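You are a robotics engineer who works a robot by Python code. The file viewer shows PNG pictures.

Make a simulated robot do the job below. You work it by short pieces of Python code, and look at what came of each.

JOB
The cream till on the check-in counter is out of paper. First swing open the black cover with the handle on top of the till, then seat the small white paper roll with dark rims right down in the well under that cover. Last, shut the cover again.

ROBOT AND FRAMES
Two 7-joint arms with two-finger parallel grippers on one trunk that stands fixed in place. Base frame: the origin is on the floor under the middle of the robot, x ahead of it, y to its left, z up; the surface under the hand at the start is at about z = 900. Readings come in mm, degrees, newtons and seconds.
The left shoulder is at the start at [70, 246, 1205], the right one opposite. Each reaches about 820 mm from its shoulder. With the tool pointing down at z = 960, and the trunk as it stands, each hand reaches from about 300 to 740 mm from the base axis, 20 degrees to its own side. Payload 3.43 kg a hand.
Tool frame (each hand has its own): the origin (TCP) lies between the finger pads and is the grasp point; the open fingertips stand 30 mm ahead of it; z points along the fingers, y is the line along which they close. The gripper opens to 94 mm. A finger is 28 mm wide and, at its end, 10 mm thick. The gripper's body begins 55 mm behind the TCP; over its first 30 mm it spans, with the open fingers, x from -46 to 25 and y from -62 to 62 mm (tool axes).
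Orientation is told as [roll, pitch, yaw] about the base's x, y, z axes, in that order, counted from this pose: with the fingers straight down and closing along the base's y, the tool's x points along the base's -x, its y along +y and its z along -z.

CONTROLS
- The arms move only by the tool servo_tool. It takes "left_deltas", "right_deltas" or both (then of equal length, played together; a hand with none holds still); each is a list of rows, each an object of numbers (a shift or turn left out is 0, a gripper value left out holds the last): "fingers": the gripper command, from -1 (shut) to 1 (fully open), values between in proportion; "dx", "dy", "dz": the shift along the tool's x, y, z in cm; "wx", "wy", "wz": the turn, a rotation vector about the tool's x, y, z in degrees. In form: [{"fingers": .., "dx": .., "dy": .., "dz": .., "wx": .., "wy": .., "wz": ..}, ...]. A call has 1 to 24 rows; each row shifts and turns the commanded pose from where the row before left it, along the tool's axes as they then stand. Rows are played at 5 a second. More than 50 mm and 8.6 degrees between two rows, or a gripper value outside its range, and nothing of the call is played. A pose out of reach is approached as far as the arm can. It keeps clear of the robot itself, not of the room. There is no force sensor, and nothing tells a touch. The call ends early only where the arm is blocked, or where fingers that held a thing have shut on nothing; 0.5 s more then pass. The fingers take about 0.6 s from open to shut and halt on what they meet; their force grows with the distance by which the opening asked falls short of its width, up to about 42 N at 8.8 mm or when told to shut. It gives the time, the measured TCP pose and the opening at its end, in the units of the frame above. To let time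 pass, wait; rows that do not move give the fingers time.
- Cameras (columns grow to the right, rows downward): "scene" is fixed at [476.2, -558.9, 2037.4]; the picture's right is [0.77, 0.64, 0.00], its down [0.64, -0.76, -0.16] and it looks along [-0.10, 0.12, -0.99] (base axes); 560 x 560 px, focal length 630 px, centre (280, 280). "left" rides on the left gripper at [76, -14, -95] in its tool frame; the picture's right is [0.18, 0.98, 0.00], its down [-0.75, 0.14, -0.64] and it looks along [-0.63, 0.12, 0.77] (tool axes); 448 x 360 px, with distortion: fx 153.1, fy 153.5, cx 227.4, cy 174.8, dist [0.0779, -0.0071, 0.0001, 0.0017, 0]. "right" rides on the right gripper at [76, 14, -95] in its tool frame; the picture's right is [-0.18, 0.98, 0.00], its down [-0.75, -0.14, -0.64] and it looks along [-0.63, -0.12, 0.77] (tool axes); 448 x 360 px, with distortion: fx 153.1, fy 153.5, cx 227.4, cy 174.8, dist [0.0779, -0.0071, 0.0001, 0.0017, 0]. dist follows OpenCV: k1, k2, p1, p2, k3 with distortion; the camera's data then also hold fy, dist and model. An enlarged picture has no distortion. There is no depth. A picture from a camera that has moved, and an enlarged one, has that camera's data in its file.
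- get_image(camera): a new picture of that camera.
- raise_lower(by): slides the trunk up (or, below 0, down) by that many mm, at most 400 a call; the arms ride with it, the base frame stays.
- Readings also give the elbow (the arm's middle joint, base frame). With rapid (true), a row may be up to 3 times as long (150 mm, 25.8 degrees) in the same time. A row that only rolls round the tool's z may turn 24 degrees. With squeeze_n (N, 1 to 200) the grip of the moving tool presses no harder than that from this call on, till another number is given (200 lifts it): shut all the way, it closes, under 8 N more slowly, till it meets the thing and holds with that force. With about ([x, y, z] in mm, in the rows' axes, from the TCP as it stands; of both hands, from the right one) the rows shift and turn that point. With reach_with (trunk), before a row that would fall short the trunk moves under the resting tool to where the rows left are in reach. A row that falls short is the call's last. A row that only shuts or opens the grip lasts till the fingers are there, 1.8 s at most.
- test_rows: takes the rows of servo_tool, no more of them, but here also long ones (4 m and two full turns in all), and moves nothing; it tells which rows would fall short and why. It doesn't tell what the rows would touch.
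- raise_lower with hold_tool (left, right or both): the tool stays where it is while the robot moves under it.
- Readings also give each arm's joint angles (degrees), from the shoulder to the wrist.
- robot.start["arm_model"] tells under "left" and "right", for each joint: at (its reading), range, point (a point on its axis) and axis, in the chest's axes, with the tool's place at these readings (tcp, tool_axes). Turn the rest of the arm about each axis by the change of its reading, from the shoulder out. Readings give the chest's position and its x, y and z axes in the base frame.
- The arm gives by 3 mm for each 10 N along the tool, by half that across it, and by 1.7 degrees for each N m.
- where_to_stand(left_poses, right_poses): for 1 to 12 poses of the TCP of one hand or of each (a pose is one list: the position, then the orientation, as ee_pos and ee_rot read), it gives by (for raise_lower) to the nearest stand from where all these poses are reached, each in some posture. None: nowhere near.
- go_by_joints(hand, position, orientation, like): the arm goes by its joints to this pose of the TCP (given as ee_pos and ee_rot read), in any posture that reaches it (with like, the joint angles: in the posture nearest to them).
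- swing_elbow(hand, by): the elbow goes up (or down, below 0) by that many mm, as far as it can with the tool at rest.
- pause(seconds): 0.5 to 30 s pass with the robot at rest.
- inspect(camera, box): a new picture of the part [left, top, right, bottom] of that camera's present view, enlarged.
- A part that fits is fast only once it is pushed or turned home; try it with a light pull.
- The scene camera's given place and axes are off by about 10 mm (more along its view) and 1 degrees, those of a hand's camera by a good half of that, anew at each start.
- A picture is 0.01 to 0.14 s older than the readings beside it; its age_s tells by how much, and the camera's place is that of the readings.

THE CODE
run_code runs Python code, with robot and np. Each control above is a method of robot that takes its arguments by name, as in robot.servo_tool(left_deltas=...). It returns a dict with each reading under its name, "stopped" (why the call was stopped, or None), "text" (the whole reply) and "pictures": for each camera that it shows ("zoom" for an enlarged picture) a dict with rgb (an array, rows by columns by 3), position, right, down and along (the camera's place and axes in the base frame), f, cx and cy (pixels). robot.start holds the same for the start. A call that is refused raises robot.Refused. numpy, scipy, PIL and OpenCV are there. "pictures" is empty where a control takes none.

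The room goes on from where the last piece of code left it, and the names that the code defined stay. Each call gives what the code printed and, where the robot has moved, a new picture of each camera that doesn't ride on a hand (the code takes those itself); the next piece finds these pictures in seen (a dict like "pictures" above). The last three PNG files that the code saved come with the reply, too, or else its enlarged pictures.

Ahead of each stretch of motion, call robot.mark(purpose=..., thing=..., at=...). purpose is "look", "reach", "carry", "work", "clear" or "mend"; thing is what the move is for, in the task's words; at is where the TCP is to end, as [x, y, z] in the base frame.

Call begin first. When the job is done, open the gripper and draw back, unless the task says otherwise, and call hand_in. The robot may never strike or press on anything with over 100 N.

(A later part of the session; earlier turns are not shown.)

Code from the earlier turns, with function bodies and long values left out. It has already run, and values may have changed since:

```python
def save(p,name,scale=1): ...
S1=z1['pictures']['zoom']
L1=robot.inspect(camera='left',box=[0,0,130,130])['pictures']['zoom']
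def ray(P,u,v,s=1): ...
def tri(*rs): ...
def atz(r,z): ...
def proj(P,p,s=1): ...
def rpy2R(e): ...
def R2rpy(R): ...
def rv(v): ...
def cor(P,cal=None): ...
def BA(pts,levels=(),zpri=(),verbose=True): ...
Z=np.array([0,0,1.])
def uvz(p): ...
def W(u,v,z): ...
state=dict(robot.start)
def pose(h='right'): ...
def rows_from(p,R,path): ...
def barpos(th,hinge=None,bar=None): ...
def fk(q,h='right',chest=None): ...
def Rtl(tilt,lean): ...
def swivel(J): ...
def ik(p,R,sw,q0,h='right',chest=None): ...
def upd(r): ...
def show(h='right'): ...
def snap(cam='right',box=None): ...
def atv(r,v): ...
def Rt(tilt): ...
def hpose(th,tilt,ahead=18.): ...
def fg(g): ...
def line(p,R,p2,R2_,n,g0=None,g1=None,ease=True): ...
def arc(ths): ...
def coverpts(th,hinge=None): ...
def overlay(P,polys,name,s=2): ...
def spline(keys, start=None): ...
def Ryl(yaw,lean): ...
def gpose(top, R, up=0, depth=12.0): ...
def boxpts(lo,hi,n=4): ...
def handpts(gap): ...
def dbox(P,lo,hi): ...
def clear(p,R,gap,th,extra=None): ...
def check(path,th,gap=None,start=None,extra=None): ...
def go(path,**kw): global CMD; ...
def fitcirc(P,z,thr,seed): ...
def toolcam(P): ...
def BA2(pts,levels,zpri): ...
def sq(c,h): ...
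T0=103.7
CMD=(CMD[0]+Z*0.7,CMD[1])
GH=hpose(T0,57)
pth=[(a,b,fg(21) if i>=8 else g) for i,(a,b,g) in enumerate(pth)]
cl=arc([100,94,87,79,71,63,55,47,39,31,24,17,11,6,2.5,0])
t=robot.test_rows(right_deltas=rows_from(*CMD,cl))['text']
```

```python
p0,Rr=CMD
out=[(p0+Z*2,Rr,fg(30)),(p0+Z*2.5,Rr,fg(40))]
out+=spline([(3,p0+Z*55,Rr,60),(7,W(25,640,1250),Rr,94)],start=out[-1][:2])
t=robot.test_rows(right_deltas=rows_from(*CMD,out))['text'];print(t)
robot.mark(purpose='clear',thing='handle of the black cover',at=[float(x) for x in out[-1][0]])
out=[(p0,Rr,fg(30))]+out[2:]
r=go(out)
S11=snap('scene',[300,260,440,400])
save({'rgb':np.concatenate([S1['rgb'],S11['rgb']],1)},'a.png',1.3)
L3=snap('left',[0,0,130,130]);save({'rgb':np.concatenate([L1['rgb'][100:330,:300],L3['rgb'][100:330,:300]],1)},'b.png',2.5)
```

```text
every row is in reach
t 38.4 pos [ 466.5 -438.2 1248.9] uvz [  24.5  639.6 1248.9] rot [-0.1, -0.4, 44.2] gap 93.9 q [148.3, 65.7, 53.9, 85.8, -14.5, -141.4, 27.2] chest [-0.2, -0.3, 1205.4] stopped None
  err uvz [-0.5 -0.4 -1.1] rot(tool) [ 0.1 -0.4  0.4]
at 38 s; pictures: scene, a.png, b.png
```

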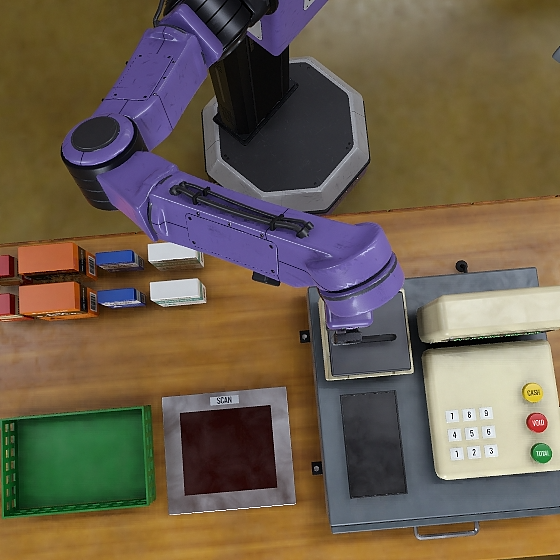

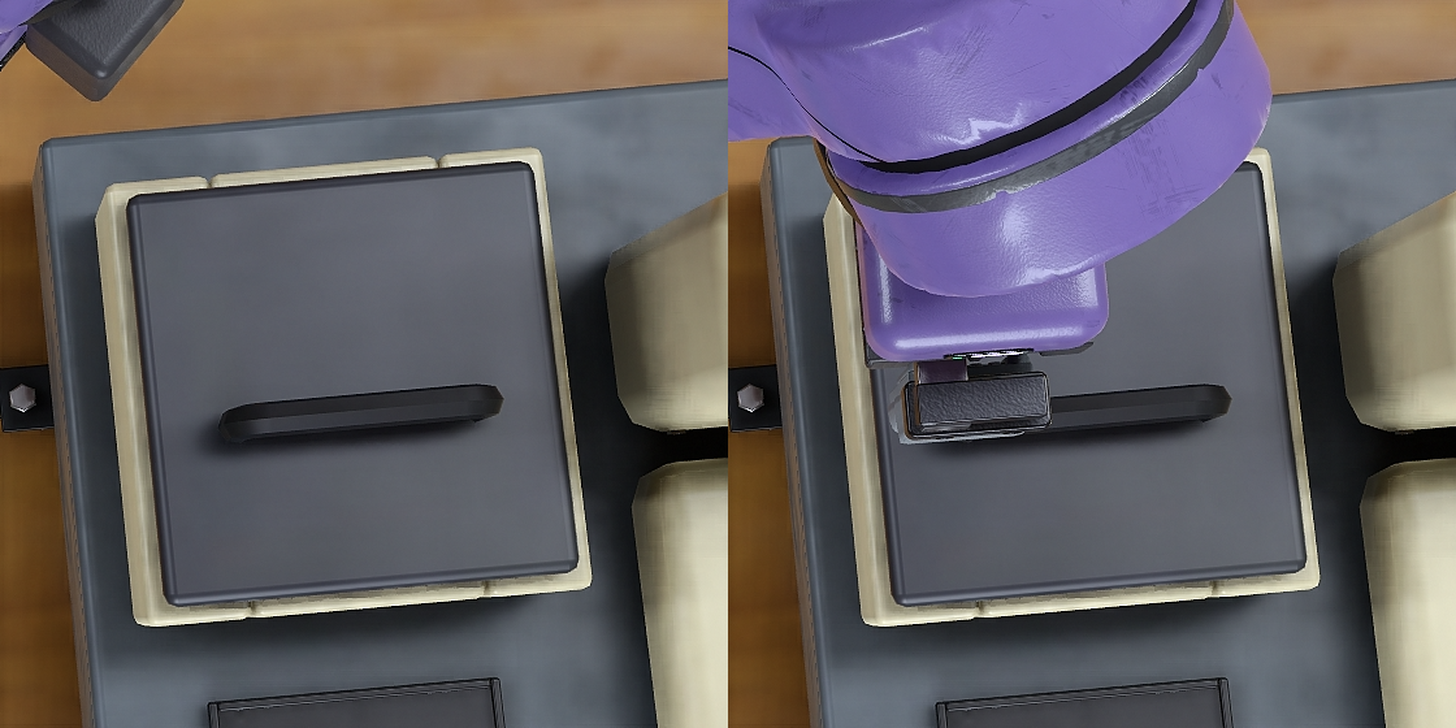

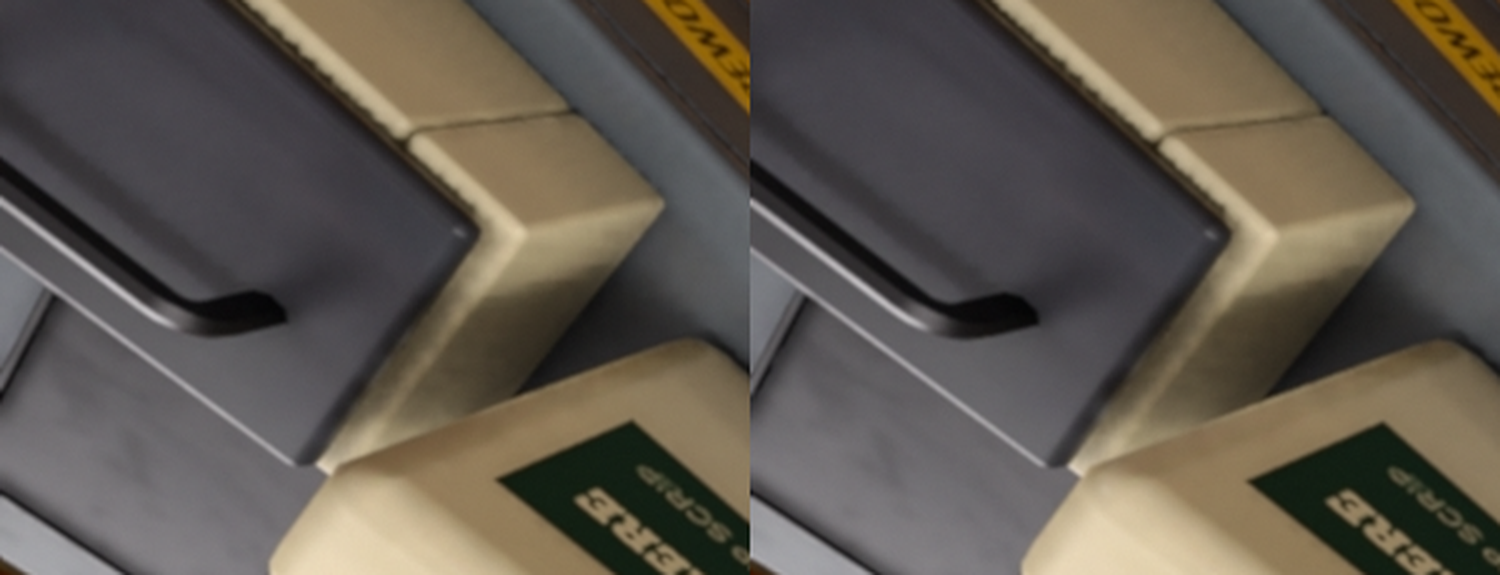

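Request:
hand_in()

```text
Handed in.
```

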